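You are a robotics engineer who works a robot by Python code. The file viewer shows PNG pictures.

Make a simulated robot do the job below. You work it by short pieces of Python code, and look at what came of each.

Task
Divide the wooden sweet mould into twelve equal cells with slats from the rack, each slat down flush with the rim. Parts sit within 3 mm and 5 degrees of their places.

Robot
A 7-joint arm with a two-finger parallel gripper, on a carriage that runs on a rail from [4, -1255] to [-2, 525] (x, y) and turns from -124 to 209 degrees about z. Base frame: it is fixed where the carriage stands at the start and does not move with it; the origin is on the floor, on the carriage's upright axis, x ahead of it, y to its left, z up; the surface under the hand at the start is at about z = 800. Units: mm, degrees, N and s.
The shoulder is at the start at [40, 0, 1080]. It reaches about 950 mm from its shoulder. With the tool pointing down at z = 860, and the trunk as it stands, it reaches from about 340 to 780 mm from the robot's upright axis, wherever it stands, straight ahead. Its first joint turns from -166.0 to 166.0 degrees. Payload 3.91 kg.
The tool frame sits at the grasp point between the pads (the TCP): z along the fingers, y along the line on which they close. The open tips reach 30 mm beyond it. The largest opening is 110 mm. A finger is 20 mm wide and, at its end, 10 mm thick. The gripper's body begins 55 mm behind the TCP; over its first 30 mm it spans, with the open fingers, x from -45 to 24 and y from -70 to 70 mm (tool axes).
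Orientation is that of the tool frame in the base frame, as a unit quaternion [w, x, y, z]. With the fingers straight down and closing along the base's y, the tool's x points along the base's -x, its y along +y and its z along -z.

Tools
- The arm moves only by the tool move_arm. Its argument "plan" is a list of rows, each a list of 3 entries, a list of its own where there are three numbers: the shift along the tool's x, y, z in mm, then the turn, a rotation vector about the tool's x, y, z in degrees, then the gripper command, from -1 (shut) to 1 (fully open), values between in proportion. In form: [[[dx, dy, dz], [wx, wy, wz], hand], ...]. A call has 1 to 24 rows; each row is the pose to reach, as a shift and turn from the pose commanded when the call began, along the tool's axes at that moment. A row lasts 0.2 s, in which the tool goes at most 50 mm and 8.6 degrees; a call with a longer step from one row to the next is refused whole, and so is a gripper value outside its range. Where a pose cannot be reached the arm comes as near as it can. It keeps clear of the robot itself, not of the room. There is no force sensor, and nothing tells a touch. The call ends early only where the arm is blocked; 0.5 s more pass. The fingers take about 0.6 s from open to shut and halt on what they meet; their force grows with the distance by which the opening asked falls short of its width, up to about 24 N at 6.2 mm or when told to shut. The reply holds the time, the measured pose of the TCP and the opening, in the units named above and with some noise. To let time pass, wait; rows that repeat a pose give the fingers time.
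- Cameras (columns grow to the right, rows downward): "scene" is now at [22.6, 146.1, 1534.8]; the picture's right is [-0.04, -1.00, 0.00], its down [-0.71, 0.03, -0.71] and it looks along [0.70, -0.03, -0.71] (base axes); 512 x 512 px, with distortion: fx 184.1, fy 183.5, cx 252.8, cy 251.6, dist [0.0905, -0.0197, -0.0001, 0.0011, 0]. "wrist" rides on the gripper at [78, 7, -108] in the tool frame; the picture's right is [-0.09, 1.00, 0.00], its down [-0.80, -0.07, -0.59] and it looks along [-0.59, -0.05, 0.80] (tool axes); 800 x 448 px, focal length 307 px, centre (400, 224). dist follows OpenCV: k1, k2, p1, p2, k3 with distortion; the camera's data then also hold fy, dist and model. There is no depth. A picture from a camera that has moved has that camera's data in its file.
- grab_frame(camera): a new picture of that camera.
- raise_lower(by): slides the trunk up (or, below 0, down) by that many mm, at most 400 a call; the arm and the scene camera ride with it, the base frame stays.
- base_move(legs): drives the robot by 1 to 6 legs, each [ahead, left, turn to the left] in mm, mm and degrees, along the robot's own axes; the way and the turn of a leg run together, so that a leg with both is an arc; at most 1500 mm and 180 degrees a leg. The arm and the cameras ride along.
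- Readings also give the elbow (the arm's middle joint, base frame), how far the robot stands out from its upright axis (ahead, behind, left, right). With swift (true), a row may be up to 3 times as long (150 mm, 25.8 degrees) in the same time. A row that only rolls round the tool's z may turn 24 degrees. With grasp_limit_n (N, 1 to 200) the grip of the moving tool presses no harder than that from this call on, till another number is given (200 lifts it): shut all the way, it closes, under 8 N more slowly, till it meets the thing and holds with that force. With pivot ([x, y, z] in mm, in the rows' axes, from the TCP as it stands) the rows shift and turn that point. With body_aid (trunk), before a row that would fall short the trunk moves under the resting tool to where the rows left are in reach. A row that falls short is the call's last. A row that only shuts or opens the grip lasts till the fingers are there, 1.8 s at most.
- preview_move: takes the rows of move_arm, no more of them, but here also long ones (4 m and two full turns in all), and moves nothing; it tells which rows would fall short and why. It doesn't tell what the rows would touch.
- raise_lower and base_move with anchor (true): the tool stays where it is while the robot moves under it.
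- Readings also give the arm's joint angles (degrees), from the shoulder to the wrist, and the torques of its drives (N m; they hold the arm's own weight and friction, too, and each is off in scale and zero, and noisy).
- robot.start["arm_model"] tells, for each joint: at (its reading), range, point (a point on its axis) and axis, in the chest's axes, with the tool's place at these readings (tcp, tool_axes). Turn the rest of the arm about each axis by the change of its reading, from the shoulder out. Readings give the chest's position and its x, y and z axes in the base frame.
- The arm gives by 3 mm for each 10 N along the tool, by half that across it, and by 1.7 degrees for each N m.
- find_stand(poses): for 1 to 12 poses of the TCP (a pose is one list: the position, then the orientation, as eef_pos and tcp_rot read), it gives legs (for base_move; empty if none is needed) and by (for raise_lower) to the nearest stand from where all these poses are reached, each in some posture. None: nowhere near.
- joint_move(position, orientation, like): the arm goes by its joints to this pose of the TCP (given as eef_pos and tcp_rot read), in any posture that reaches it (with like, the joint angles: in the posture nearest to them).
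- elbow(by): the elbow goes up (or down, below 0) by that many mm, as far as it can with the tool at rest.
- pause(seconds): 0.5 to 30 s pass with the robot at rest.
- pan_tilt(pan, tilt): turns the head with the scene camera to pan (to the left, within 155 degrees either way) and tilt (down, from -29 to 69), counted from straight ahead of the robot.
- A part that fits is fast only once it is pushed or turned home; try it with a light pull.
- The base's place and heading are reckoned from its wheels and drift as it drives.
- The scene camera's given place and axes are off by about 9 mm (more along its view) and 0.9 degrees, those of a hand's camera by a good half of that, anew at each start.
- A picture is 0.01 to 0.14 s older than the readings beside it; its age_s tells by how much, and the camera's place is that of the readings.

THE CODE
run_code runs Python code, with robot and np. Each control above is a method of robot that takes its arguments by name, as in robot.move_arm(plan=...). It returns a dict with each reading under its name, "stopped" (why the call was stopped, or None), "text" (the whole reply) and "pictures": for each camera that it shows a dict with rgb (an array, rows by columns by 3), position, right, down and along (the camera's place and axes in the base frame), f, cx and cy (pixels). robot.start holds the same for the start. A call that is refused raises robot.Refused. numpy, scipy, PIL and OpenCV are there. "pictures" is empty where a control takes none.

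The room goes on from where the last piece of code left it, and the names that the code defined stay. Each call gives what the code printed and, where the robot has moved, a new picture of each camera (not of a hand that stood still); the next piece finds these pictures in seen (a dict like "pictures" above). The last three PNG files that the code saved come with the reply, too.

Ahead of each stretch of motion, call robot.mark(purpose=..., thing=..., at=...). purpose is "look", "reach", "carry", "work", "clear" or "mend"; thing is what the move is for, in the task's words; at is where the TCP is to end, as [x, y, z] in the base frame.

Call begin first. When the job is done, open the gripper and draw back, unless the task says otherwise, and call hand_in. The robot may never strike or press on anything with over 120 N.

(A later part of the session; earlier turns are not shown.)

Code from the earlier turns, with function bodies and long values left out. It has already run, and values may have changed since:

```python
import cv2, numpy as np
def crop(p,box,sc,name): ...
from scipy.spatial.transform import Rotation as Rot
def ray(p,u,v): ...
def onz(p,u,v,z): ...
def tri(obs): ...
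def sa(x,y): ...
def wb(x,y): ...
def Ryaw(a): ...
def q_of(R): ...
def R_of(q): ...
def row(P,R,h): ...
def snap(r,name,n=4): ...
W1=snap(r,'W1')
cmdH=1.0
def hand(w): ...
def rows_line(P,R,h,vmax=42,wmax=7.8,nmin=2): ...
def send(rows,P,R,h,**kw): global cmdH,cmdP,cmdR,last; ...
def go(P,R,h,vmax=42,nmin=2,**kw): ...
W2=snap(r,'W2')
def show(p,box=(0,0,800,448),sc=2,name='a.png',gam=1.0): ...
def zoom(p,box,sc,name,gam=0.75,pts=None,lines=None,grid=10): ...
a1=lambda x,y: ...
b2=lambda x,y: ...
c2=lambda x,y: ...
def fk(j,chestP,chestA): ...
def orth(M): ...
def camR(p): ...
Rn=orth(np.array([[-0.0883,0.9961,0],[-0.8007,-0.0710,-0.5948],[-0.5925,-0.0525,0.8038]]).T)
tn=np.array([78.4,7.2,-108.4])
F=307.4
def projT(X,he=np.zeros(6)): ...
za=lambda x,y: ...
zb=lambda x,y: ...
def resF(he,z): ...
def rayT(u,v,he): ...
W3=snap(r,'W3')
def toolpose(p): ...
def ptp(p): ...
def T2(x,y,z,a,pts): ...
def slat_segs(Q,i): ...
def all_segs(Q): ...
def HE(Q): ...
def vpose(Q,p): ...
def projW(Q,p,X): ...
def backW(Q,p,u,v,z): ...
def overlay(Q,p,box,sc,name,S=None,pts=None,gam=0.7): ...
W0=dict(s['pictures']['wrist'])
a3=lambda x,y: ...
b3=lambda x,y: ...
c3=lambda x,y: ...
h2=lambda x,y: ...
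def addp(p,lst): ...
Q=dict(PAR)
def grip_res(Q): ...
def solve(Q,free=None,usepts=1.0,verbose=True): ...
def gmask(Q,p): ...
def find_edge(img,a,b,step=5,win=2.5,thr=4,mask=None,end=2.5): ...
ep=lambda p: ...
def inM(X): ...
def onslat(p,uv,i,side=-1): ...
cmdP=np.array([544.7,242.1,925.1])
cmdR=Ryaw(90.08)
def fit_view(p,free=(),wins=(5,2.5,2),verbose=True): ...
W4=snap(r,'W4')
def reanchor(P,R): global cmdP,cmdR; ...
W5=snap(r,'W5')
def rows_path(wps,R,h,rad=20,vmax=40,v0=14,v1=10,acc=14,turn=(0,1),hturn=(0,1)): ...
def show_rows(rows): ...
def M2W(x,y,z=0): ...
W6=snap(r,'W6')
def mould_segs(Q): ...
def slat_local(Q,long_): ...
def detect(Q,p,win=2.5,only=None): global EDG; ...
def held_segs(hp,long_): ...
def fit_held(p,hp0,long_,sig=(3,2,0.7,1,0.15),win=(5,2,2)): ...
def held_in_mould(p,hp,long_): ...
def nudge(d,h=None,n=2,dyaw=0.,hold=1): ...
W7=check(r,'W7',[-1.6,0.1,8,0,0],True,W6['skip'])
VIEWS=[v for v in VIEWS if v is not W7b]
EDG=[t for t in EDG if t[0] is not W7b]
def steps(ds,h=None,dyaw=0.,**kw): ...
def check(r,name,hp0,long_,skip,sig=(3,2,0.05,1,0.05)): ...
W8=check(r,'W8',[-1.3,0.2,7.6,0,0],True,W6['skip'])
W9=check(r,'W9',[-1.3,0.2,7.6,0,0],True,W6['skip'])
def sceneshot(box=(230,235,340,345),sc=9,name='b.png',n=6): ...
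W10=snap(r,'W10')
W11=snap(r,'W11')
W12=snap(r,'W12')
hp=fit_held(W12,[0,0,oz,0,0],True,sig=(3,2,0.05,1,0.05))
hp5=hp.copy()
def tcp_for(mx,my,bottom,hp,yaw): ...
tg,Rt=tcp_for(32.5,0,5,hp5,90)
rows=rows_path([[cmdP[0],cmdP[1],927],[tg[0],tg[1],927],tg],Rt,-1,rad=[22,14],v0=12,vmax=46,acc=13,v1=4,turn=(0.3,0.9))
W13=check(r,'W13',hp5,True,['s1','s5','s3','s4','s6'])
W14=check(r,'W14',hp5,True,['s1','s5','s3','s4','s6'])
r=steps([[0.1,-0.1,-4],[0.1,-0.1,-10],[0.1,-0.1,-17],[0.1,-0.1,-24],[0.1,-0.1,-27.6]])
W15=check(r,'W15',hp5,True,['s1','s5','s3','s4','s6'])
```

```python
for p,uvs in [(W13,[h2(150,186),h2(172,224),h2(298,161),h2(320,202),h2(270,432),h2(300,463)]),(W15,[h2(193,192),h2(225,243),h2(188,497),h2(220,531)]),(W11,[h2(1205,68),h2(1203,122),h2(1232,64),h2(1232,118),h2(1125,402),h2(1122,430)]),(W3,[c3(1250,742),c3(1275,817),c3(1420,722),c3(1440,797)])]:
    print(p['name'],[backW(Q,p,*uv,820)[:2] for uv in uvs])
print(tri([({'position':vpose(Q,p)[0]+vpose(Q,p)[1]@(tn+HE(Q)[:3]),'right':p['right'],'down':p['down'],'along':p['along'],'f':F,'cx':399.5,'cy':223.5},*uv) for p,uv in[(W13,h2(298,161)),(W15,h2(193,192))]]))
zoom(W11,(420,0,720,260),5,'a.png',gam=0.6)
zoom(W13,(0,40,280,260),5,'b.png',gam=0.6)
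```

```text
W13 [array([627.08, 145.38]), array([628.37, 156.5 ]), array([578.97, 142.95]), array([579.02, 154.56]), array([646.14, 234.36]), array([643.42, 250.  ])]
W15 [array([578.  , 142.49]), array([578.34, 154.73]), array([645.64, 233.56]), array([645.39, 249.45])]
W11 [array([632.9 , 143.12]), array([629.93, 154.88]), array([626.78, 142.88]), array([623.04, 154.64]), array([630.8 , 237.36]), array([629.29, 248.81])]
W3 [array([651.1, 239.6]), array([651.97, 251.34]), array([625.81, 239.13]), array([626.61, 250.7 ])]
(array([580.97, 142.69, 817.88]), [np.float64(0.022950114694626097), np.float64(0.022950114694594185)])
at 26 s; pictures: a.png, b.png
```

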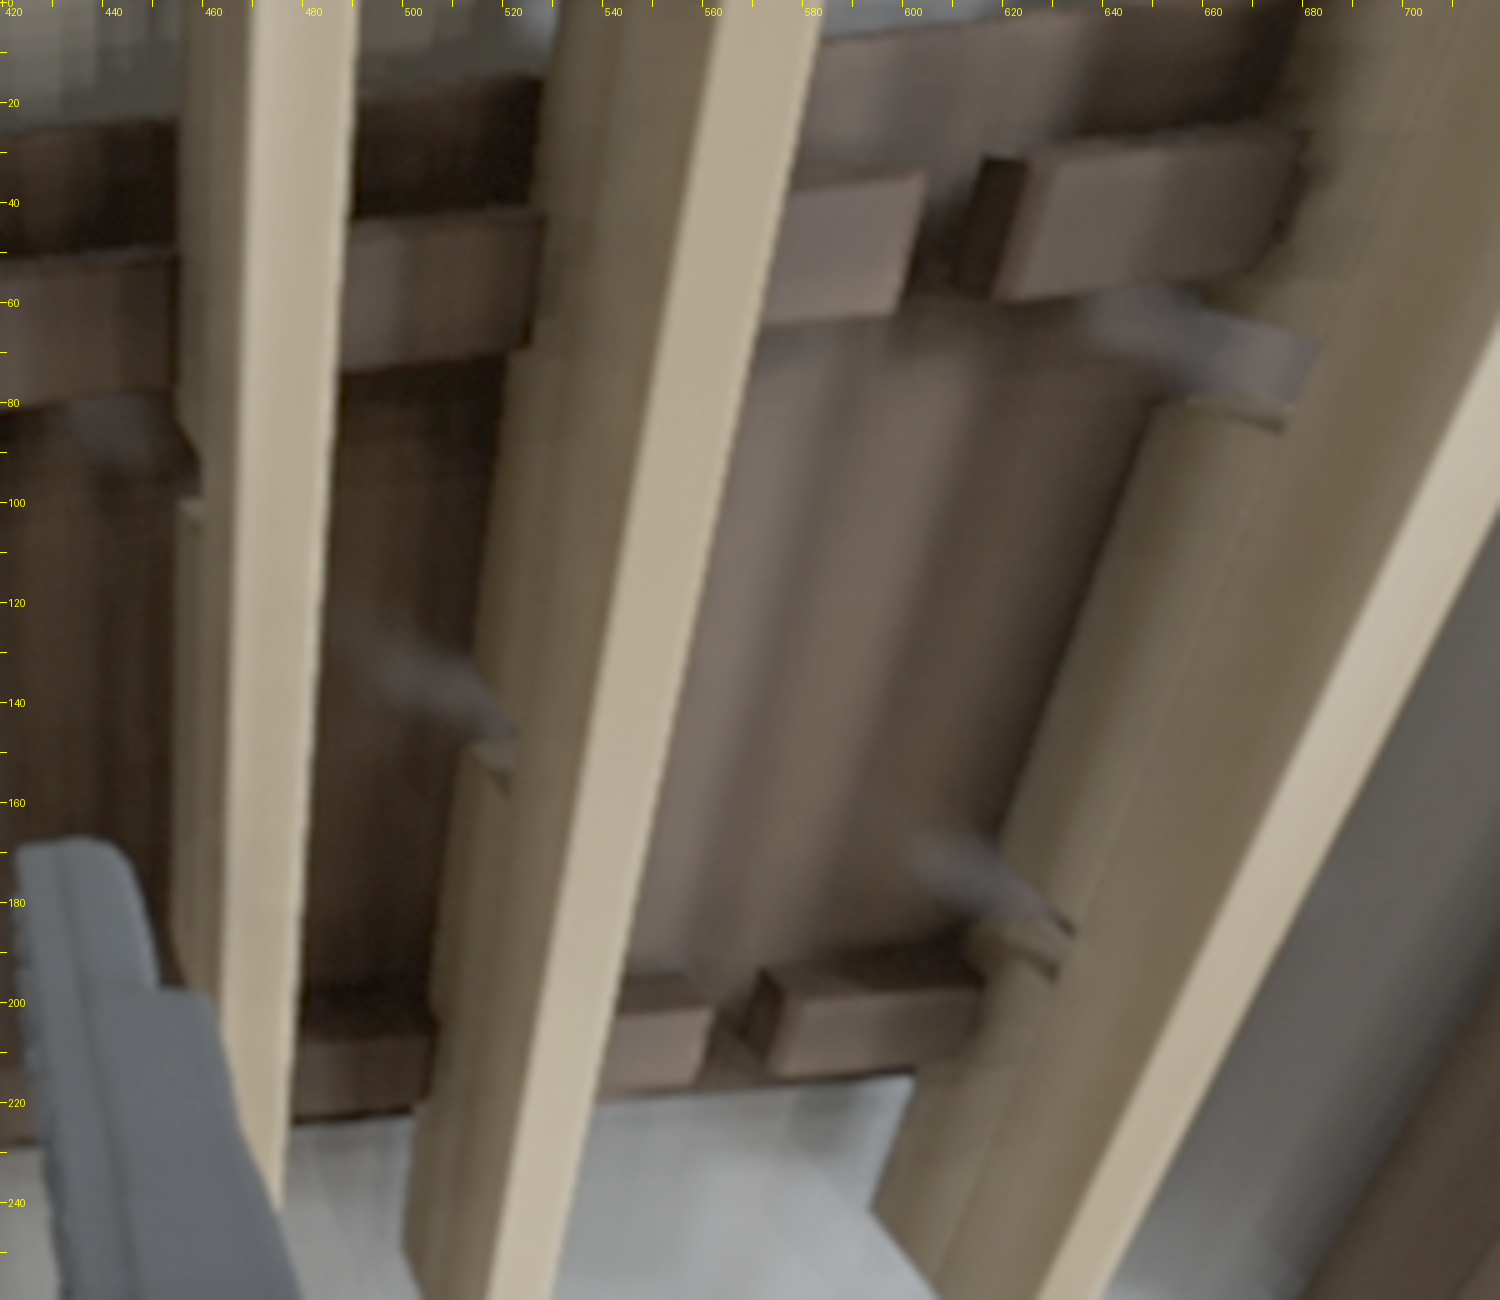

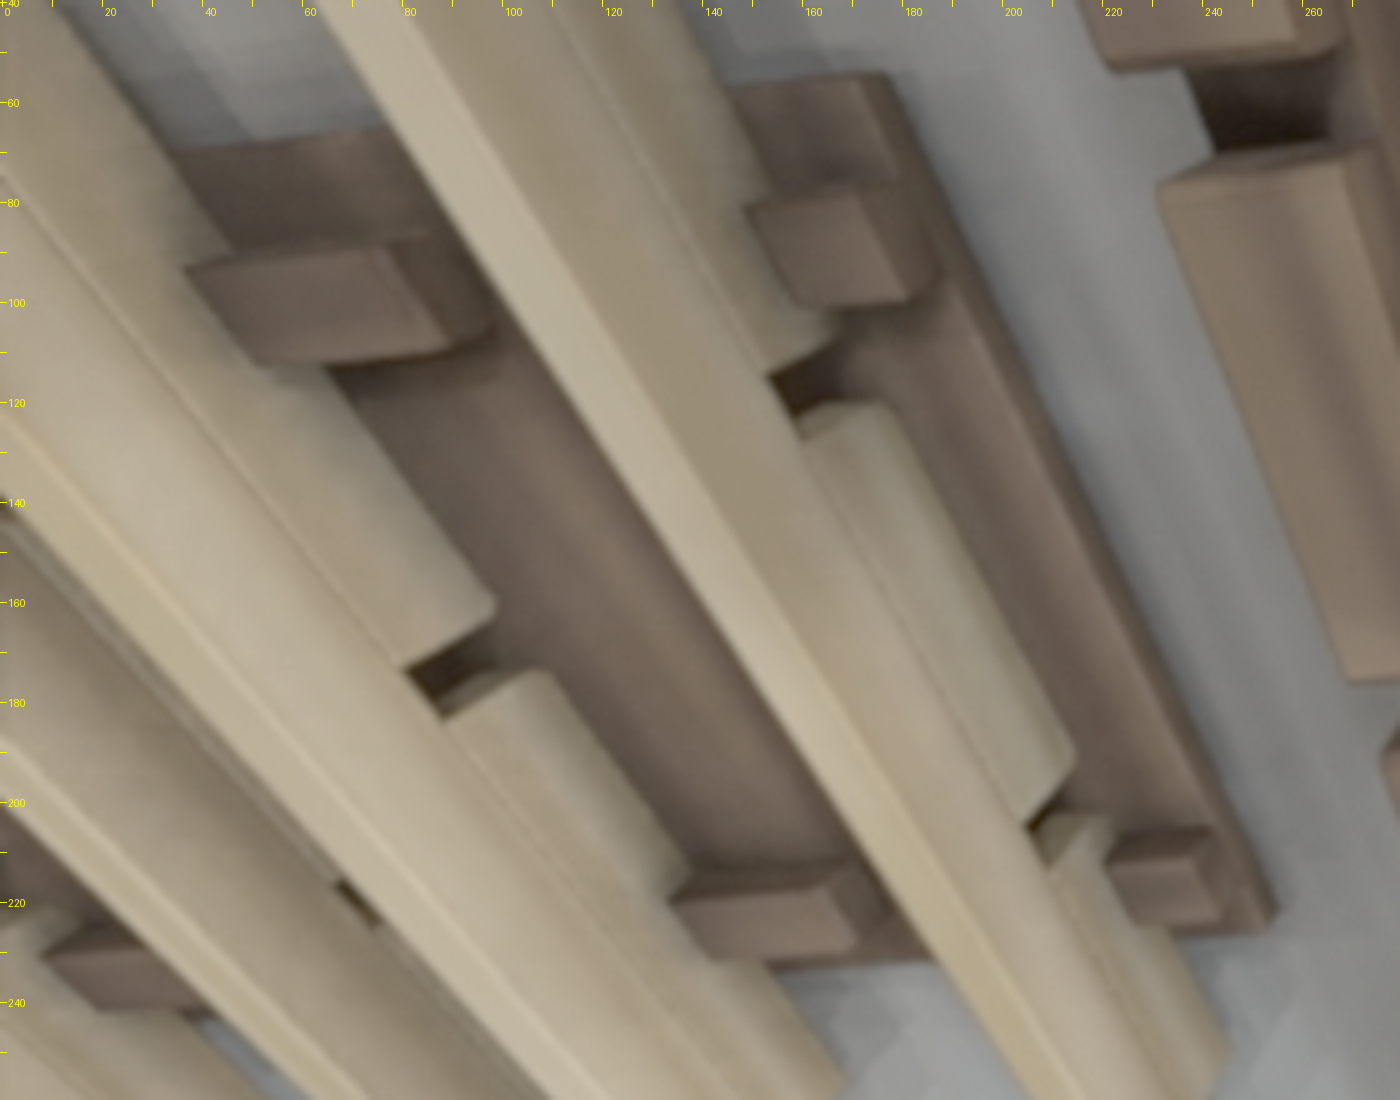

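```python
import time; t0=time.time()
Q.update(rx=587.6,ry=197.0,rz=817.6,ra=0.4,rc=48.,rw=12.,rb=67.,rbz=807.5,hb=89.3,spx=65.5)
for i,x in((7,-32.5),(8,32.7)):
    X=M2W(x,0);Q.update({f's{i}x':X[0],f's{i}y':X[1],f's{i}z':X[2],f's{i}a':Q['myaw']})
NS=[1,2,3,4,5,6,7,8]
LONG=(1,5,7,8)
def slat_segs(Q,i):
    S=slat_local(Q,i in LONG);t=Q['th']/2;n=Q['snw']/2
    if i in(2,3,4,6):
        for nm,x in(('N',-t),('F',t)):
            for j,y in enumerate([0] if i==3 else [-Q['spx']/2,Q['spx']/2]):
                S[f'v{nm}a{j}']=[(x,y-n,-18),(x,y-n,-34)];S[f'v{nm}b{j}']=[(x,y+n,-18),(x,y+n,-34)]
            S[f'v{nm}c']=[(x,Q['hb'],-14),(x,Q['hb'],-36)];S[f'v{nm}d']=[(x,Q['Ls']/2,0),(x,Q['Ls']/2,-13)]
    A=T2(Q[f's{i}x'],Q[f's{i}y'],Q[f's{i}z'],Q[f's{i}a'],list(S.values()))
    return {f's{i}'+k:a for k,a in zip(S.keys(),A)}
def rack_segs(Q):
    S={}
    for k in range(-1,6):
        x0,x1=max(36*k+5,-16),min(36*k+31,196)
        for j,y in enumerate([-Q['rc']-Q['rw']/2,-Q['rc']+Q['rw']/2,Q['rc']-Q['rw']/2,Q['rc']+Q['rw']/2]):S[f'r{k+1}_{j}']=[(x0,y,0),(x1,y,0)]
        S[f'r{k+1}_b']=[(x0,-Q['rb'],Q['rbz']-Q['rz']),(x1,-Q['rb'],Q['rbz']-Q['rz'])]
    return dict(zip(S.keys(),T2(Q['rx'],Q['ry'],Q['rz'],Q['ra'],list(S.values()))))
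def all_segs(Q):
    S=mould_segs(Q);S.update(rack_segs(Q))
    for i in NS:S.update(slat_segs(Q,i))
    return S
def boxes(Q,p):
    B=[]
    for i in p['have']:
        o=np.array([Q[f's{i}x'],Q[f's{i}y'],Q[f's{i}z']]);R=Rot.from_euler('z',Q[f's{i}a'],degrees=True).as_matrix();h=119.3 if i in LONG else 89.3
        B+=[(f's{i}',o,R,np.array([-4.1,-h,-36]),np.array([4.1,h,0])),(f's{i}',o,R,np.array([-4.1,-h-30,-13.5]),np.array([4.1,h+30,0]))]
    B.append(('m',M2W(0,0),Rot.from_euler('z',Q['myaw'],degrees=True).as_matrix(),np.array([-108,-138,-60]),np.array([108,138,-0.])))
    if p.get('held'):
        P,R=vpose(Q,p);B.append(('h',P,R,np.array([-150,-5,7]),np.array([150,5,45])))
    return B
def hidden(cam,X,B,own,mg=1.0):
    for nm,o,R,lo,hi in B:
        if nm==own or (nm=='m' and own in('s7','s8','s9','sA','sB')) or (own=='m' and nm in('s7','s8') ):continue
        a=(cam-o)@R;d=(X-cam)@R;d=np.where(abs(d)<1e-9,1e-9,d);t1=(lo-mg-a)/d;t2=(hi+mg-a)/d
        if max(np.minimum(t1,t2).max(),0)<min(np.maximum(t1,t2).min(),1):return True
    return False
def detect(Q,p,win=2.5,only=None):
    global EDG
    EDG=[t for t in EDG if t[0] is not p];S=all_segs(Q);m=gmask(Q,p);img=p['rgb'].astype(float)
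    P,R=vpose(Q,p);cam=P+R@(tn+HE(Q)[:3]);B=boxes(Q,p)
    for k,A in S.items():
        own=k[:2] if k[0]=='s' else k[0];wt=1;fine=False
        if any(k.startswith(x) for x in p.get('omit',[])):continue
        if k[0]=='s':
            i=int(k[1],16)
            if i not in p['have']:continue
            an=np.radians(Q[f's{i}a']);dx=(cam-A[0])@[np.cos(an),np.sin(an),0]
            if k[2]=='N' and dx<-12:continue
            if k[2]=='F' and dx>12:continue
            if k[2]=='v':
                if (k[3]=='N' and dx>-30) or (k[3]=='F' and dx<30):continue
                if k[4]=='b':continue
                fine=True
        if k[0]=='r':
            if abs(cam[0]-A[0][0])>1.2*(cam[2]-A[0][2]) or cam[1]>A[0][1]+5:continue
            fine=True
        if k[-1] in '+-':
            dv=A[1]-A[0];nv=np.array([-dv[1],dv[0],0])/np.linalg.norm(dv)
            if abs((A[0]-cam)@nv/(cam[2]-A[0][2]))>0.75:continue
            wt=1.3;fine=True
            if k[:2] in('mL','mR') and (7 in p['have']):continue
            if k[0]=='m' and k[:2] in('mF','mN') and int(k[3]) in p.get('filled',[]):continue
            if k[0]=='s' and int(k[4]) in p.get('filled',[]):continue
        if ((A-cam)@(R@Rn[:,2])).min()<20:continue
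        a,b=projW(Q,p,A)
        for uv,g in find_edge(img,a,b,win=min(win,2.5) if fine else win,mask=m,step=3 if fine else 6):
            c,d=rayT(*uv,HE(Q));d=R@d;dv=A[1]-A[0];tt=np.linalg.lstsq(np.c_[d,-dv],A[0]-cam,rcond=None)[0]
            if hidden(cam,A[0]+tt[1]*dv,B,own):continue
            EDG.append((p,k,uv,wt*min(1,g/10)/0.7))
for p in(W0,W1,W2,W3,W4):p['have']=[1,2,3,4,5,6]
for p in(W5,W6,W7,W8,W9):p['have']=[2,3,4,5,6];p['held']=True
for p in(W10,W11):p['have']=[2,3,4,5,6,7]
for p in(W12,W13,W14,W15):p['have']=[2,3,4,6,7];p['held']=True
for k in['s8x','s8y','s8z','s8a']:pass
W10['name']='W10'
fit_view(W10)
for it in range(2):
    for p in VIEWS:detect(Q,p,win=2.2)
    f=solve(Q,usepts=0.3,verbose=it==1)
print(time.time()-t0)
def ov(p,box=(0,0,800,300),sc=2,name='a.png'):
    S={k:a for k,a in all_segs(Q).items() if any(t[0] is p and t[1]==k for t in EDG)}
    overlay(Q,p,box,sc,name,S=S,pts=ep(p)+[uv for k,uv in p.get('hE',[])])
ov(W13);ov(W12,name='b.png');ov(W3,name='c.png')
```

```text
W10 n 408 corr [-0.43 -0.24 -0.15  0.1   0.08  0.02] pose [369.53 194.37 904.7 ] [90.16 -0.11  0.04] pose-cmd [-66.01  -4.29  35.64] [ 0.04 -0.11 -0.06]
rms 0.519494941718235 mx 402.21±0.23; my 197.09±0.52; mz 859.73±1.67; myaw 0.28±0.07; ix 180.07±0.23; iy 240.19±0.32; wall 17.90±0.03; nw 8.93±0.02; px 65.00±0.25; py 62.20±0.08; th 8.29±0.05; Ll 299.20±0.60; Ls 238.19±0.35; snw 8.84±0.05; s1x 543.95±0.24; s1y 241.24±0.57; s1z 835.83±1.69; s1a -0.29±0.08; s2x 587.48±0.26; s2y 198.11±0.56; s2z 843.35±1.67; s2a 0.38±0.07; s3x 659.74±0.31; s3y 198.56±0.59; s3z 843.26±1.67; s3a 0.38±0.08; s4x 695.68±0.34; s4y 198.64±0.62; s4z 843.43±1.68; s4a 0.44±0.08; s5x 731.63±0.38; s5y 198.93±0.63; s5z 843.31±1.68; s5a 0.33±0.08; s6x 767.48±0.43; s6y 198.95±0.67; s6z 843.21±1.68; s6a 0.21±0.09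; h0 1.53±0.51; h1 -2.01±0.17; h2 1.28±1.65; h3 -0.30±0.03; h4 -0.40±0.03; h5 0.41±0.07; g0_0 24.72±1.49; g0_1 44.52±1.17; g0_2 -65.09±1.91; g1_0 25.09±1.57; g1_1 24.25±0.68; g1_2 -65.35±1.95; g2_0 17.53±1.64; g2_1 64.19±1.65; g2_2 -58.34±2.04; g3_0 9.66±0.53; g3_1 55.41±0.43; g3_2 29.26±1.40; g4_0 -9.03±0.62; g4_1 55.62±0.43; g4_2 29.25±1.54; rx 587.60±100.00; ry 197.81±0.74; rz 817.84±1.70; ra 0.27±0.07; rc 48.08±0.09; rw 12.34±0.06; rb 66.72±0.44; rbz 805.10±2.26; hb 89.06±0.14; spx 65.51±0.11; s7x 369.67±0.25; s7y 196.91±0.53; s7z 859.64±1.67; s7a 0.28±0.08; s8x 434.90±100.00; s8y 197.33±100.00; s8z 859.56±100.00; s8a 0.28±100.00
38.456374406814575
at 26 s; pictures: a.png, b.png, c.png
```

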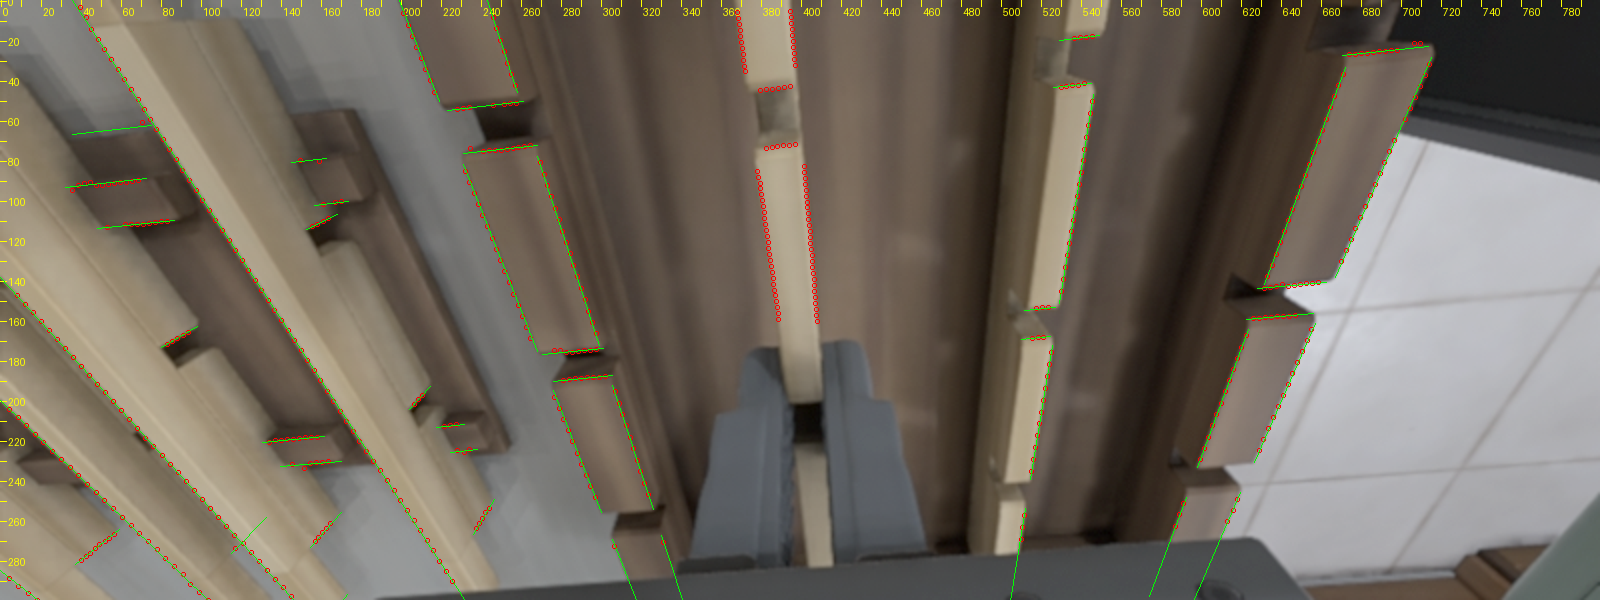

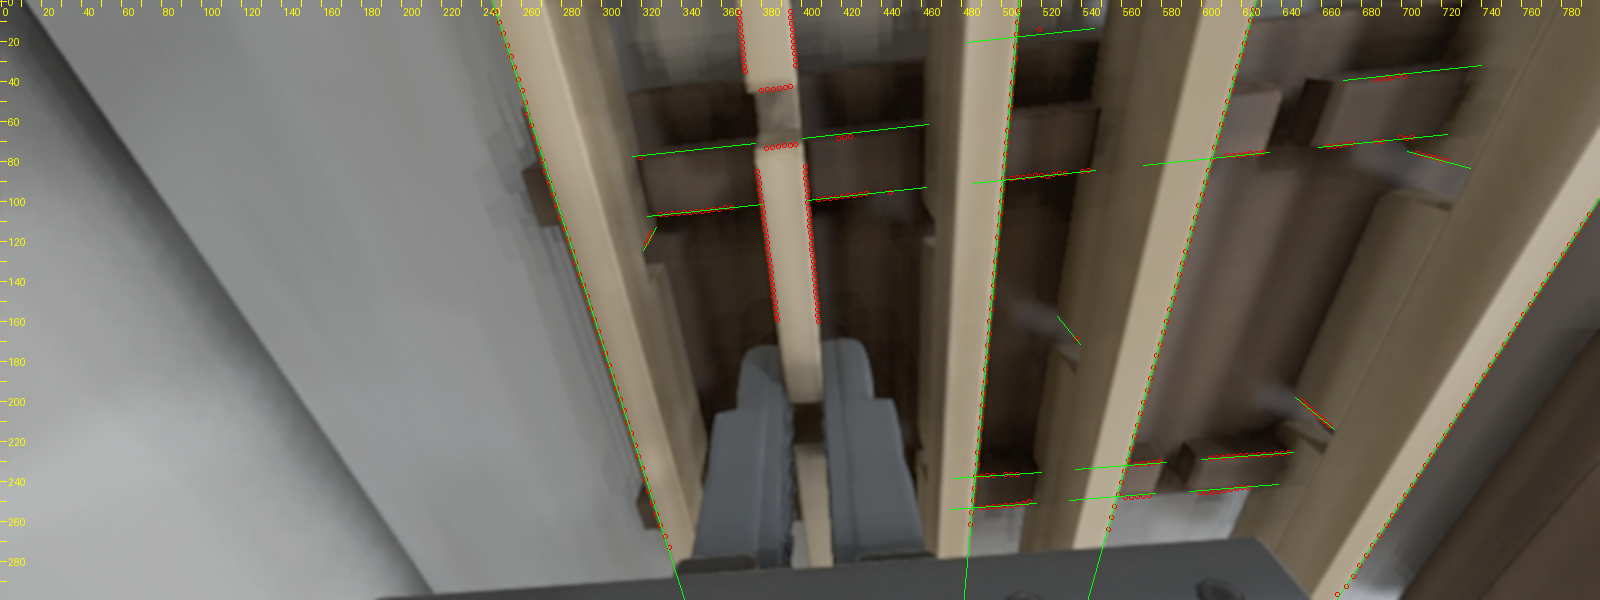

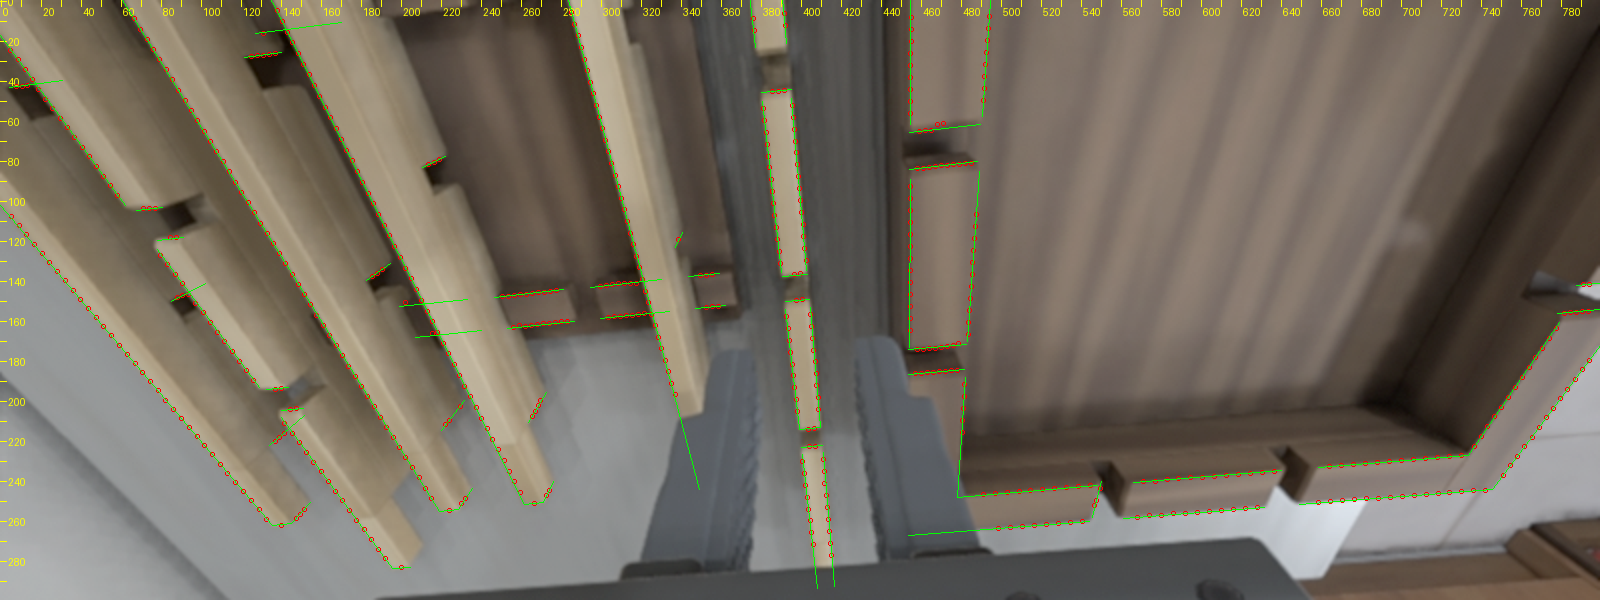

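```python
EDG=[t for t in EDG if not t[1].endswith('_b')]
_rs=rack_segs
def rack_segs(Q):return {k:v for k,v in _rs(Q).items() if not k.endswith('_b')}
def release_to(i,thing_old,thing_new,z=908):
    global cmdH
    robot.mark(purpose='clear',thing=thing_old,at=[float(cmdP[0]),float(cmdP[1]),float(z)])
    send([row(cmdP,cmdR,hand(20))],cmdP,cmdR,hand(20))
g=np.array([Q['s2x'],Q['s2y'],Q['s2z']+8]);Rt=Ryaw(90+Q['s2a'])
reanchor(cmdP+[0,-1.0,-0.6],Ryaw(90.2))
robot.mark(purpose='clear',thing='second long slat',at=[float(cmdP[0]),float(cmdP[1]),905.])
tg=g+[0,0,31]
first=[row(cmdP,cmdR,hand(20))];cmdH=hand(20)
rows=rows_path([[cmdP[0],cmdP[1],912],[tg[0],tg[1],912],tg],Rt,hand(20),rad=[16,20],v0=13,vmax=44,acc=14,v1=8);show_rows(rows)
r=send(first,cmdP,cmdR,hand(20))
robot.mark(purpose='reach',thing='first short slat',at=[float(x) for x in g])
r=send(rows,tg,Rt,hand(20))
W16=snap(r,'W16');W16['have']=[2,3,4,6,7,8];fit_view(W16,wins=(6,3,2));ov(W16)
```

```text
[435.5 197.7 881.5] 0.0 -0.64
[439.2 197.7 907.6] 0.0 -0.64
[473.4 197.8 912. ] 0.1 -0.64
[508.8 197.9 912. ] 0.1 -0.64
[544.2 198.  912. ] 0.1 -0.64
[579.2 198.1 909.5] 0.2 -0.64
[587.5 198.1 890.4] 0.2 -0.64
[587.5 198.1 882.4] 0.2 -0.64
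t 26.2 stopped None cmd [435.5 197.7 868.5] meas-cmd [-0.1 -2.3  0.2] rot [0.16 0.   0.12] w 20.4 chest [0.1, 200.8, 1080.3] j [0.4, 30.0, 0.1, 127.4, -0.3, 22.6, -90.4]
t 28.3 stopped None cmd [587.5 198.1 882.4] meas-cmd [ 1.1 -1.5 -0.2] rot [-0.    0.16  0.27] w 20.4 chest [0.1, 200.8, 1079.8] j [0.4, 42.8, 0.4, 96.1, -0.5, 41.2, -90.6]
W16 n 615 corr [ 1.1   0.06 -0.2  -0.1   0.01 -0.28] pose [590.3  197.49 881.99] [90.36  0.08 -0.17] pose-cmd [ 2.82 -0.61 -0.36] [-0.17  0.08 -0.02]
at 28 s; pictures: scene, wrist, a.png
```

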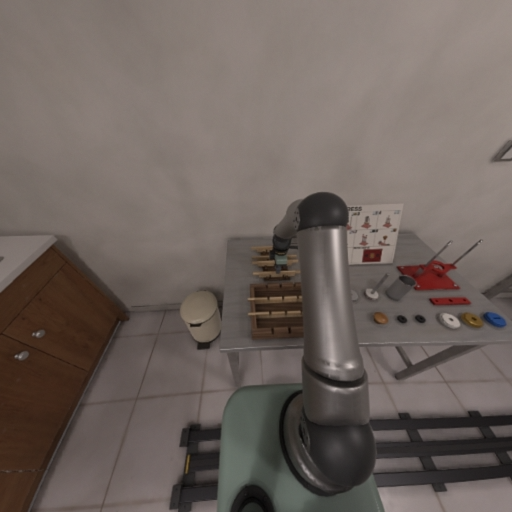

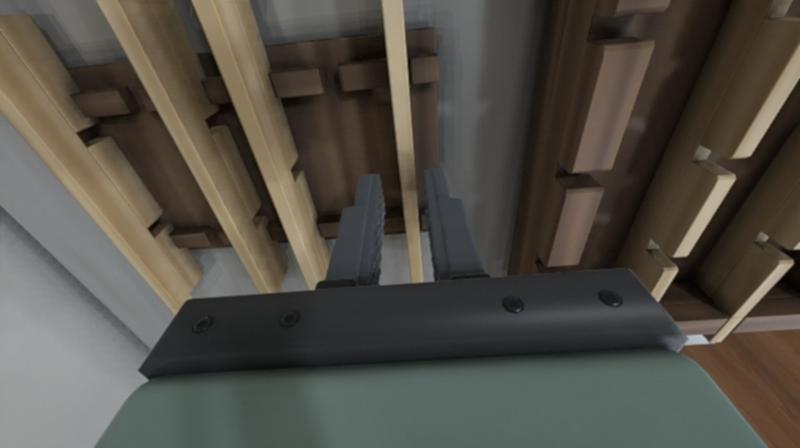

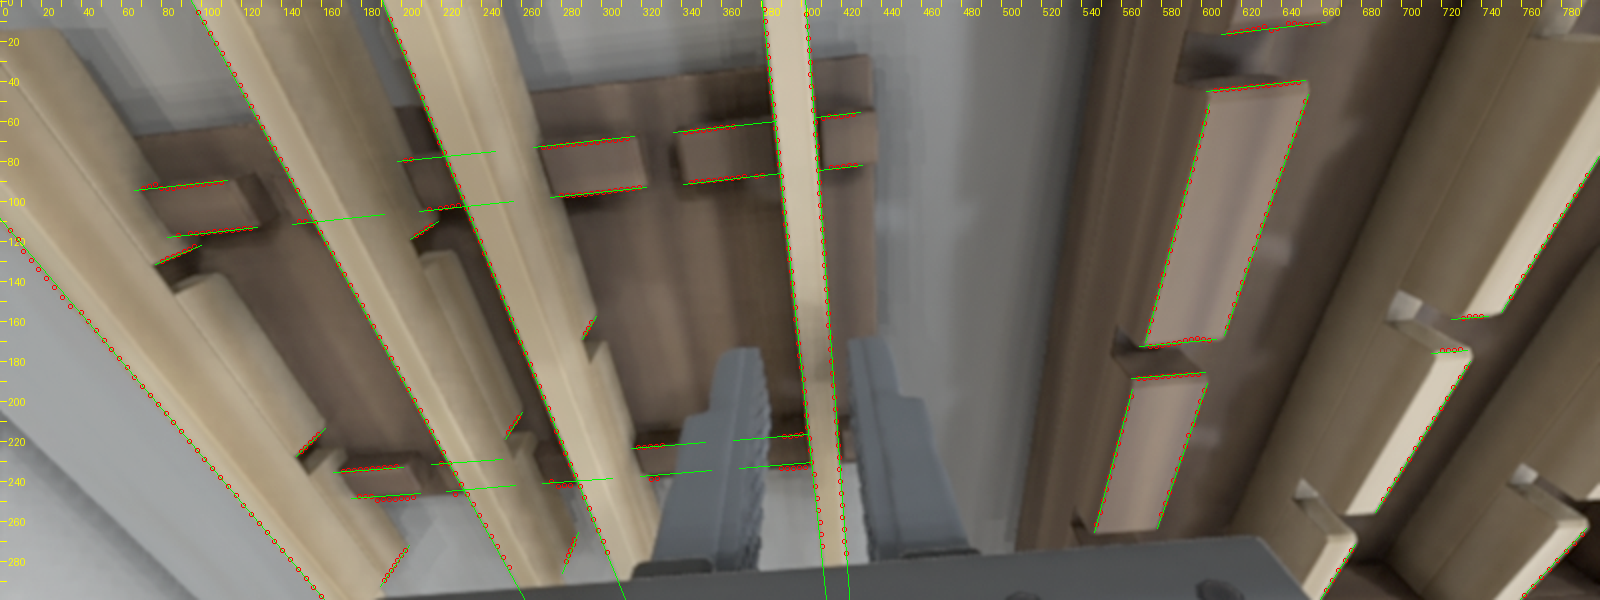

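```python
def grip(i,pv,name,have,gain=0.75):
    P,R=vpose(Q,pv);g=np.array([Q[f's{i}x'],Q[f's{i}y'],Q[f's{i}z']+8]);d=(g-P)*[gain,1,1]
    dy=90+Q[f's{i}a']-Rot.from_matrix(R@Ryaw(0).T).as_euler('zyx',degrees=True)[0];print(d,dy)
    tg=cmdP+d;Rt=Rot.from_euler('z',dy,degrees=True).as_matrix()@cmdR
    rows=[row(cmdP+d*[1,1,.35],Rt,hand(20)),row(cmdP+d*[1,1,.75],Rt,hand(20)),row(tg,Rt,hand(20)),row(tg,Rt,-1)]
    r=send(rows,tg,Rt,-1)
    p=snap(r,name);p['have']=have;p['held']=True;fit_view(p,wins=(6,3,2))
    P,R=vpose(Q,p);o=R.T@(np.array([Q[f's{i}x'],Q[f's{i}y'],Q[f's{i}z']])-P);ax=R.T@[0,-1,0];pit=np.degrees(-ax[2]);print('in hand',o,'pitch',pit)
    hp=fit_held(p,[o[0],0.2,o[2],0,pit],False,sig=(0.01,2,0.02,1,0.01));ov(p)
    return p,hp
W17,hp2=grip(2,W16,'W17',[3,4,6,7,8])
```

```text
[ -2.12   0.61 -30.64] 0.020321216145617882
t 29.7 stopped None cmd [585.4 198.7 851.7] meas-cmd [ 0.9 -0.1 -2.2] rot [0.08 0.08 0.25] w 7.3 chest [0.2, 200.8, 1079.8] j [0.4, 45.7, 0.6, 96.8, -0.7, 37.5, -90.2]
W17 n 506 corr [-0.14  0.56 -0.3  -0.11 -0.08 -0.06] pose [586.71 199.12 851.17] [90.66  0.01 -0.12] pose-cmd [ 1.35  0.4  -0.54] [-0.12  0.01  0.26]
in hand [ 1.01 -0.75  7.83] pitch -0.12306906911218704
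held W17 [ 1.01  0.02  7.82  0.23 -0.12] n 106 rms 0.32112971764208353
at 30 s; pictures: scene, wrist, a.png
```

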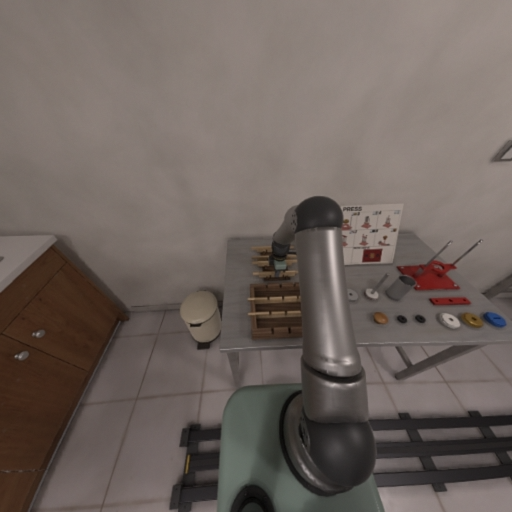

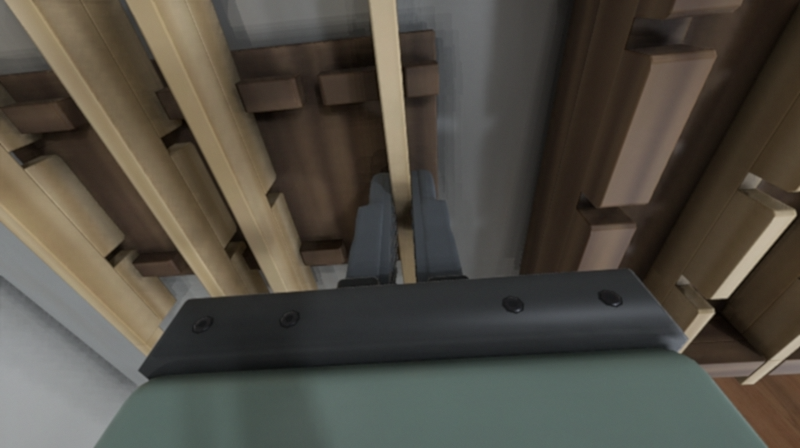

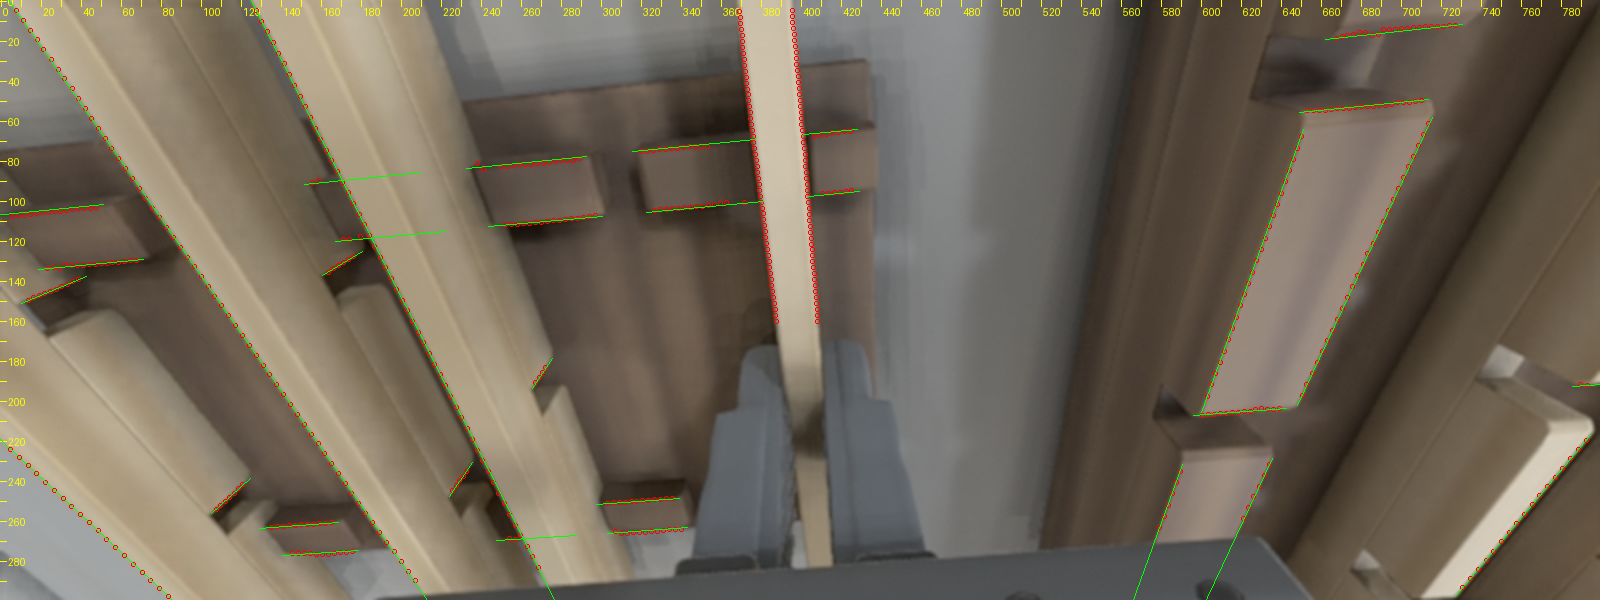

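```python
def carry_rows(tg,Rt,h=-1,ztop=925,nh=12,lift=(12,36,60)):
    rows=[row(cmdP+[0,0,dz],cmdR,h) for dz in lift]
    z0=cmdP[2]+lift[-1];rv=Rot.from_matrix(cmdR.T@Rt).as_rotvec(degrees=True)
    w=np.minimum(np.minimum(np.arange(1,nh+1)*.4+.2,(np.arange(nh,0,-1))*.35+.05),1);e=np.cumsum(w)/w.sum()
    wr=np.minimum(np.minimum(np.arange(1,nh+1)*.4+.25,(np.arange(nh,0,-1))*.4+.1),1);er=np.cumsum(wr)/wr.sum()
    zs=np.interp(np.arange(1,nh+1),[0,1,2,nh-3,nh],[z0,(z0+3*ztop)/4,ztop,ztop,tg[2]+5])
    for k,kr,z in zip(e,er,zs):
        P=cmdP+(tg-cmdP)*k;P[2]=z;rows.append(row(P,cmdR@Rot.from_rotvec(rv*kr,degrees=True).as_matrix(),h))
    rows.append(row(tg,Rt,h));return rows
def maxstep(rows):
    A=np.array([[0,0,0]]+[a[0] for a in rows]);Rr=Rot.from_rotvec([[0,0,0]]+[a[1] for a in rows],degrees=True)
    return np.linalg.norm(np.diff(A,axis=0),axis=1).max(),np.degrees((Rr[:-1].inv()*Rr[1:]).magnitude()).max()
hp2[3]=0;hp2[1]=0.2
reanchor(cmdP+[0.8,0.2,-0.4],Ryaw(90.5))
tg,Rt=tcp_for(0,-Q['py'],5,hp2,0);print(tg)
rows=carry_rows(tg,Rt,nh=12);show_rows(rows);print(maxstep(rows))
pv=robot.preview_move(plan=rows+[row(tg-[0,0,41],Rt,-1)])['text'];print(pv)
```

```text
[403.52 134.69 908.56]
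[586.2 198.9 863.3] 0.0 -1.0
[586.2 198.9 887.3] 0.0 -1.0
[586.2 198.9 911.3] 0.0 -1.0
[576.  195.3 921.6] 5.3 -1.0
[559.  189.4 925. ] 13.5 -1.0
[542.  183.4 925. ] 21.6 -1.0
[525.  177.4 925. ] 29.8 -1.0
[508.  171.4 925. ] 38.0 -1.0
[491.  165.5 925. ] 46.1 -1.0
[474.  159.5 925. ] 54.3 -1.0
[457.  153.5 925. ] 62.5 -1.0
[440.1 147.5 925. ] 70.6 -1.0
[423.1 141.6 921.2] 78.8 -1.0
[410.3 137.1 917.4] 86.1 -1.0
[403.5 134.7 913.6] 90.2 -1.0
[403.5 134.7 908.6] 90.2 -1.0
(np.float64(24.0), np.float64(8.164456765606728))
every row is in reach
at 30 s; pictures: scene, wrist
```

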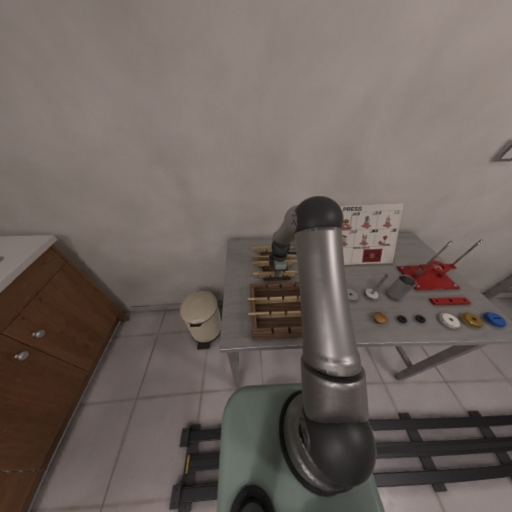

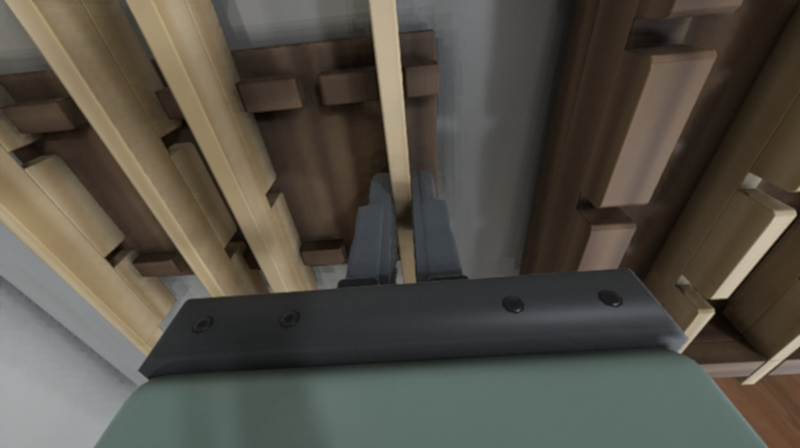

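```python
robot.mark(purpose='carry',thing='first short slat',at=[float(x) for x in tg-[0,0,41]])
r=send(rows,tg,Rt,-1)
def check2(r,name,hp0,have,filled=(),wins=(7,4,2.5,2)):
    p=snap(r,name);p['have']=have;p['held']=True;p['filled']=list(filled);fit_view(p,wins=wins)
    hp=fit_held(p,hp0,False,sig=(0.01,2,0.02,1,0.01));p['hm']=held_in_mould(p,hp,False);print(p['hm']);ov(p);return p
W18=check2(r,'W18',hp2,[3,4,6,7,8])
```

```text
t 33.4 stopped None cmd [403.5 134.7 908.6] meas-cmd [-2.   1.5 -0.7] rot [-0.11 -0.    0.18] w 7.3 chest [0.1, 200.8, 1079.7] j [-10.4, 23.3, -22.5, 132.0, 18.8, 27.4, -27.8]
W18 n 306 corr [-1.16  1.64 -0.15  0.05  0.11  0.14] pose [402.54 137.09 908.01] [ 0.44  0.07 -0.08] pose-cmd [-0.98  2.4  -0.55] [-0.08  0.07  0.16]
held W18 [ 1.01 -0.06  7.82  0.02 -0.12] n 106 rms 0.46214613328508625
[[-90.25 -60.35   4.38]
 [ -0.95 -60.12   4.45]
 [ 88.35 -59.89   4.53]
 [ -0.98 -60.07  40.45]]
at 33 s; pictures: scene, wrist, a.png
```

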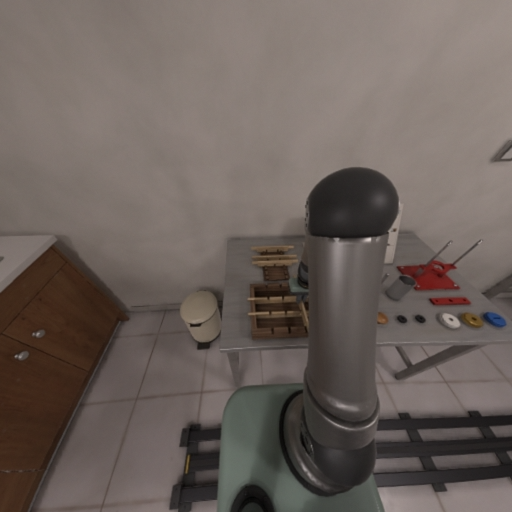

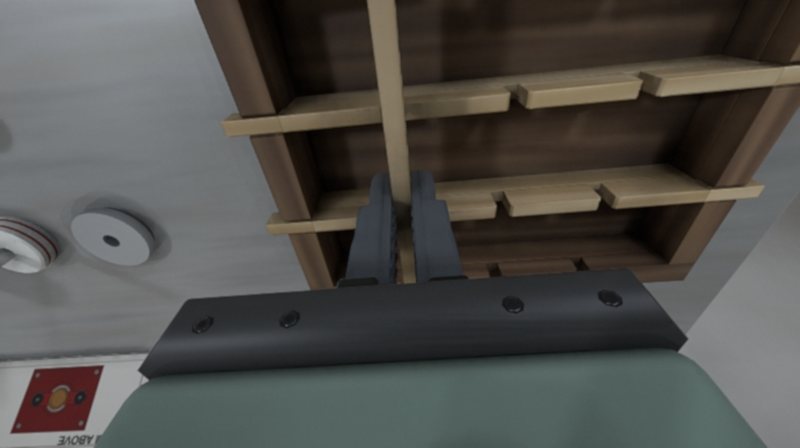

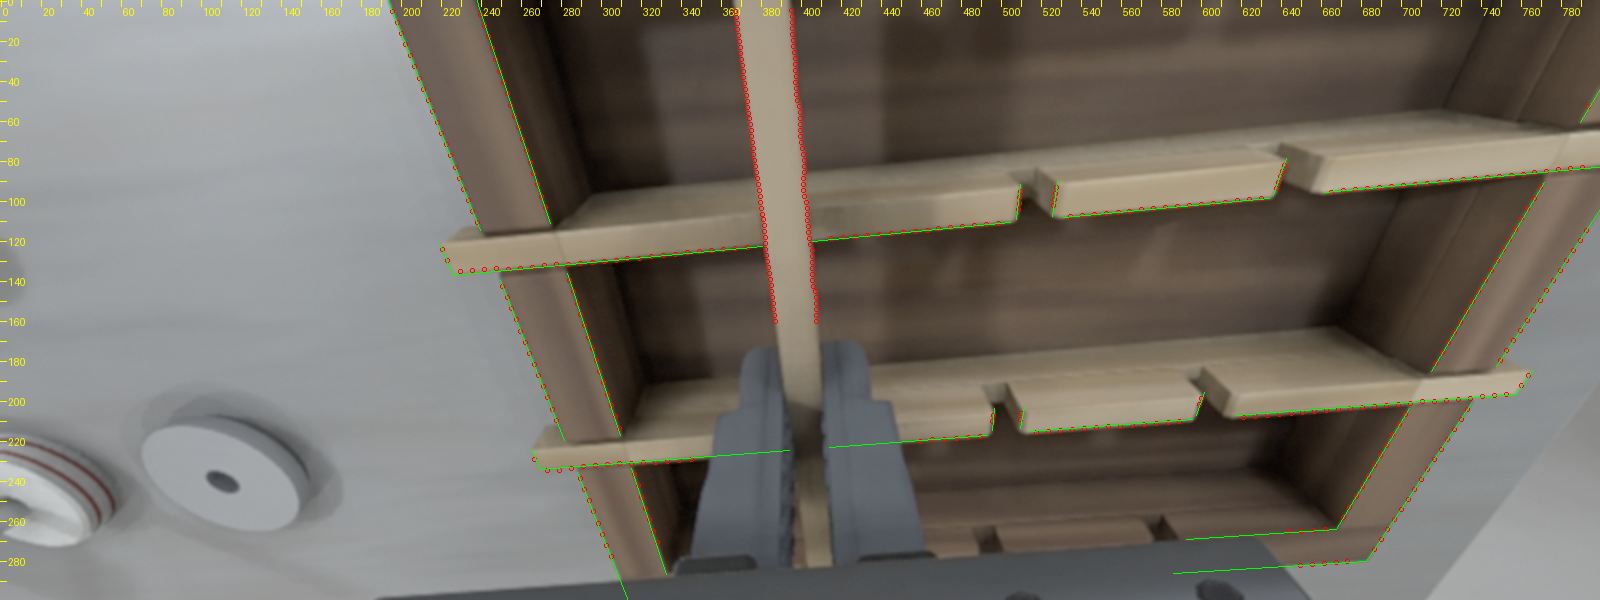

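```python
for p in(W16,W17,W18):detect(Q,p,win=2)
f=solve(Q,usepts=0.3)
def inhand(p,i):
    P,R=vpose(Q,p);o=R.T@(np.array([Q[f's{i}x'],Q[f's{i}y'],Q[f's{i}z']])-P);ax=R.T@[0,-1,0];return np.array([o[0],0.1,o[2],0,np.degrees(-ax[2])])
hp2=inhand(W17,2);print(hp2)
hp=fit_held(W18,hp2,False,sig=(0.01,2,0.02,1,0.01));print(held_in_mould(W18,hp,False))
for i in(7,8):print(i,inM([Q[f's{i}x'],Q[f's{i}y'],Q[f's{i}z']]),Q[f's{i}a']-Q['myaw'])
```

```text
rms 0.5276897851447736 mx 402.17±0.22; my 196.28±0.41; mz 860.49±1.68; myaw 0.27±0.07; ix 180.00±0.22; iy 239.87±0.30; wall 17.88±0.03; nw 8.96±0.02; px 64.95±0.25; py 62.17±0.07; th 8.26±0.04; Ll 298.73±0.50; Ls 238.11±0.33; snw 8.80±0.04; s1x 543.85±0.23; s1y 240.37±0.45; s1z 836.59±1.70; s1a -0.30±0.07; s2x 587.33±0.24; s2y 197.23±0.45; s2z 844.13±1.68; s2a 0.37±0.07; s3x 659.58±0.29; s3y 197.67±0.49; s3z 844.03±1.68; s3a 0.37±0.07; s4x 695.50±0.32; s4y 197.74±0.52; s4z 844.14±1.68; s4a 0.40±0.07; s5x 731.43±0.36; s5y 198.07±0.54; s5z 844.06±1.68; s5a 0.34±0.08; s6x 767.25±0.41; s6y 198.02±0.58; s6z 843.94±1.68; s6a 0.23±0.08; h0 2.20±0.42; h1 -1.94±0.17; h2 0.62±1.67; h3 -0.29±0.03; h4 -0.37±0.03; h5 0.43±0.07; g0_0 24.99±1.45; g0_1 44.85±1.17; g0_2 -65.41±1.91; g1_0 25.30±1.52; g1_1 24.47±0.68; g1_2 -65.61±1.93; g2_0 17.88±1.61; g2_1 64.54±1.66; g2_2 -58.72±2.04; g3_0 9.99±0.58; g3_1 55.69±0.46; g3_2 29.37±1.39; g4_0 -8.84±0.71; g4_1 55.92±0.47; g4_2 29.39±1.53; rx 587.60±100.00; ry 196.98±0.67; rz 818.59±1.69; ra 0.28±0.07; rc 48.03±0.08; rw 12.19±0.04; rb 66.72±100.00; rbz 805.10±100.00; hb 89.03±0.13; spx 65.48±0.10; s7x 369.71±0.24; s7y 196.08±0.41; s7z 860.59±1.68; s7a 0.23±0.07; s8x 435.30±0.22; s8y 195.96±0.41; s8z 860.67±1.68; s8a 0.28±0.09
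[ 1.8   0.1   7.11  0.   -0.09]
held W18 [ 1.8  -0.02  7.11  0.03 -0.09] n 106 rms 0.4687316034612135
[[-90.13 -60.18   4.3 ]
 [ -0.83 -60.05   4.48]
 [ 88.47 -59.91   4.66]
 [ -0.9  -59.98  40.48]]
7 [-32.46  -0.04   0.1 ] -0.041620079886125816
8 [33.12 -0.47  0.18] 0.004228444583608715
at 33 s; pictures: none, as the robot has not moved
```

```python
r=steps([[0.7,-1.8,-2],[0.7,-1.8,-7],[0.7,-1.8,-12.5]],dyaw=-0.1)
W19=check2(r,'W19',hp2,[3,4,6,7,8],wins=(5,2.5,2))
```

```text
t 34.4 stopped None cmd [404.2 132.9 896.1] meas-cmd [-0.5  0.9 -1.3] rot [-0.23 -0.    0.28] w 7.3 chest [-0.0, 200.8, 1079.7] j [-8.3, 25.2, -21.0, 131.8, 20.2, 25.8, -29.7]
W19 n 292 corr [ 1.31  1.12  0.4   0.04 -0.01  0.09] pose [404.89 131.74 895.75] [ 0.49 -0.03 -0.13] pose-cmd [ 0.67 -1.15 -0.31] [-0.13 -0.03  0.31]
held W19 [ 1.8   0.05  7.11 -0.04 -0.09] n 106 rms 0.4624703883307168
[[-88.61 -65.01  -8.03]
 [  0.69 -64.61  -7.86]
 [ 89.99 -64.21  -7.68]
 [  0.62 -64.52  28.14]]
at 34 s; pictures: scene, wrist, a.png
```

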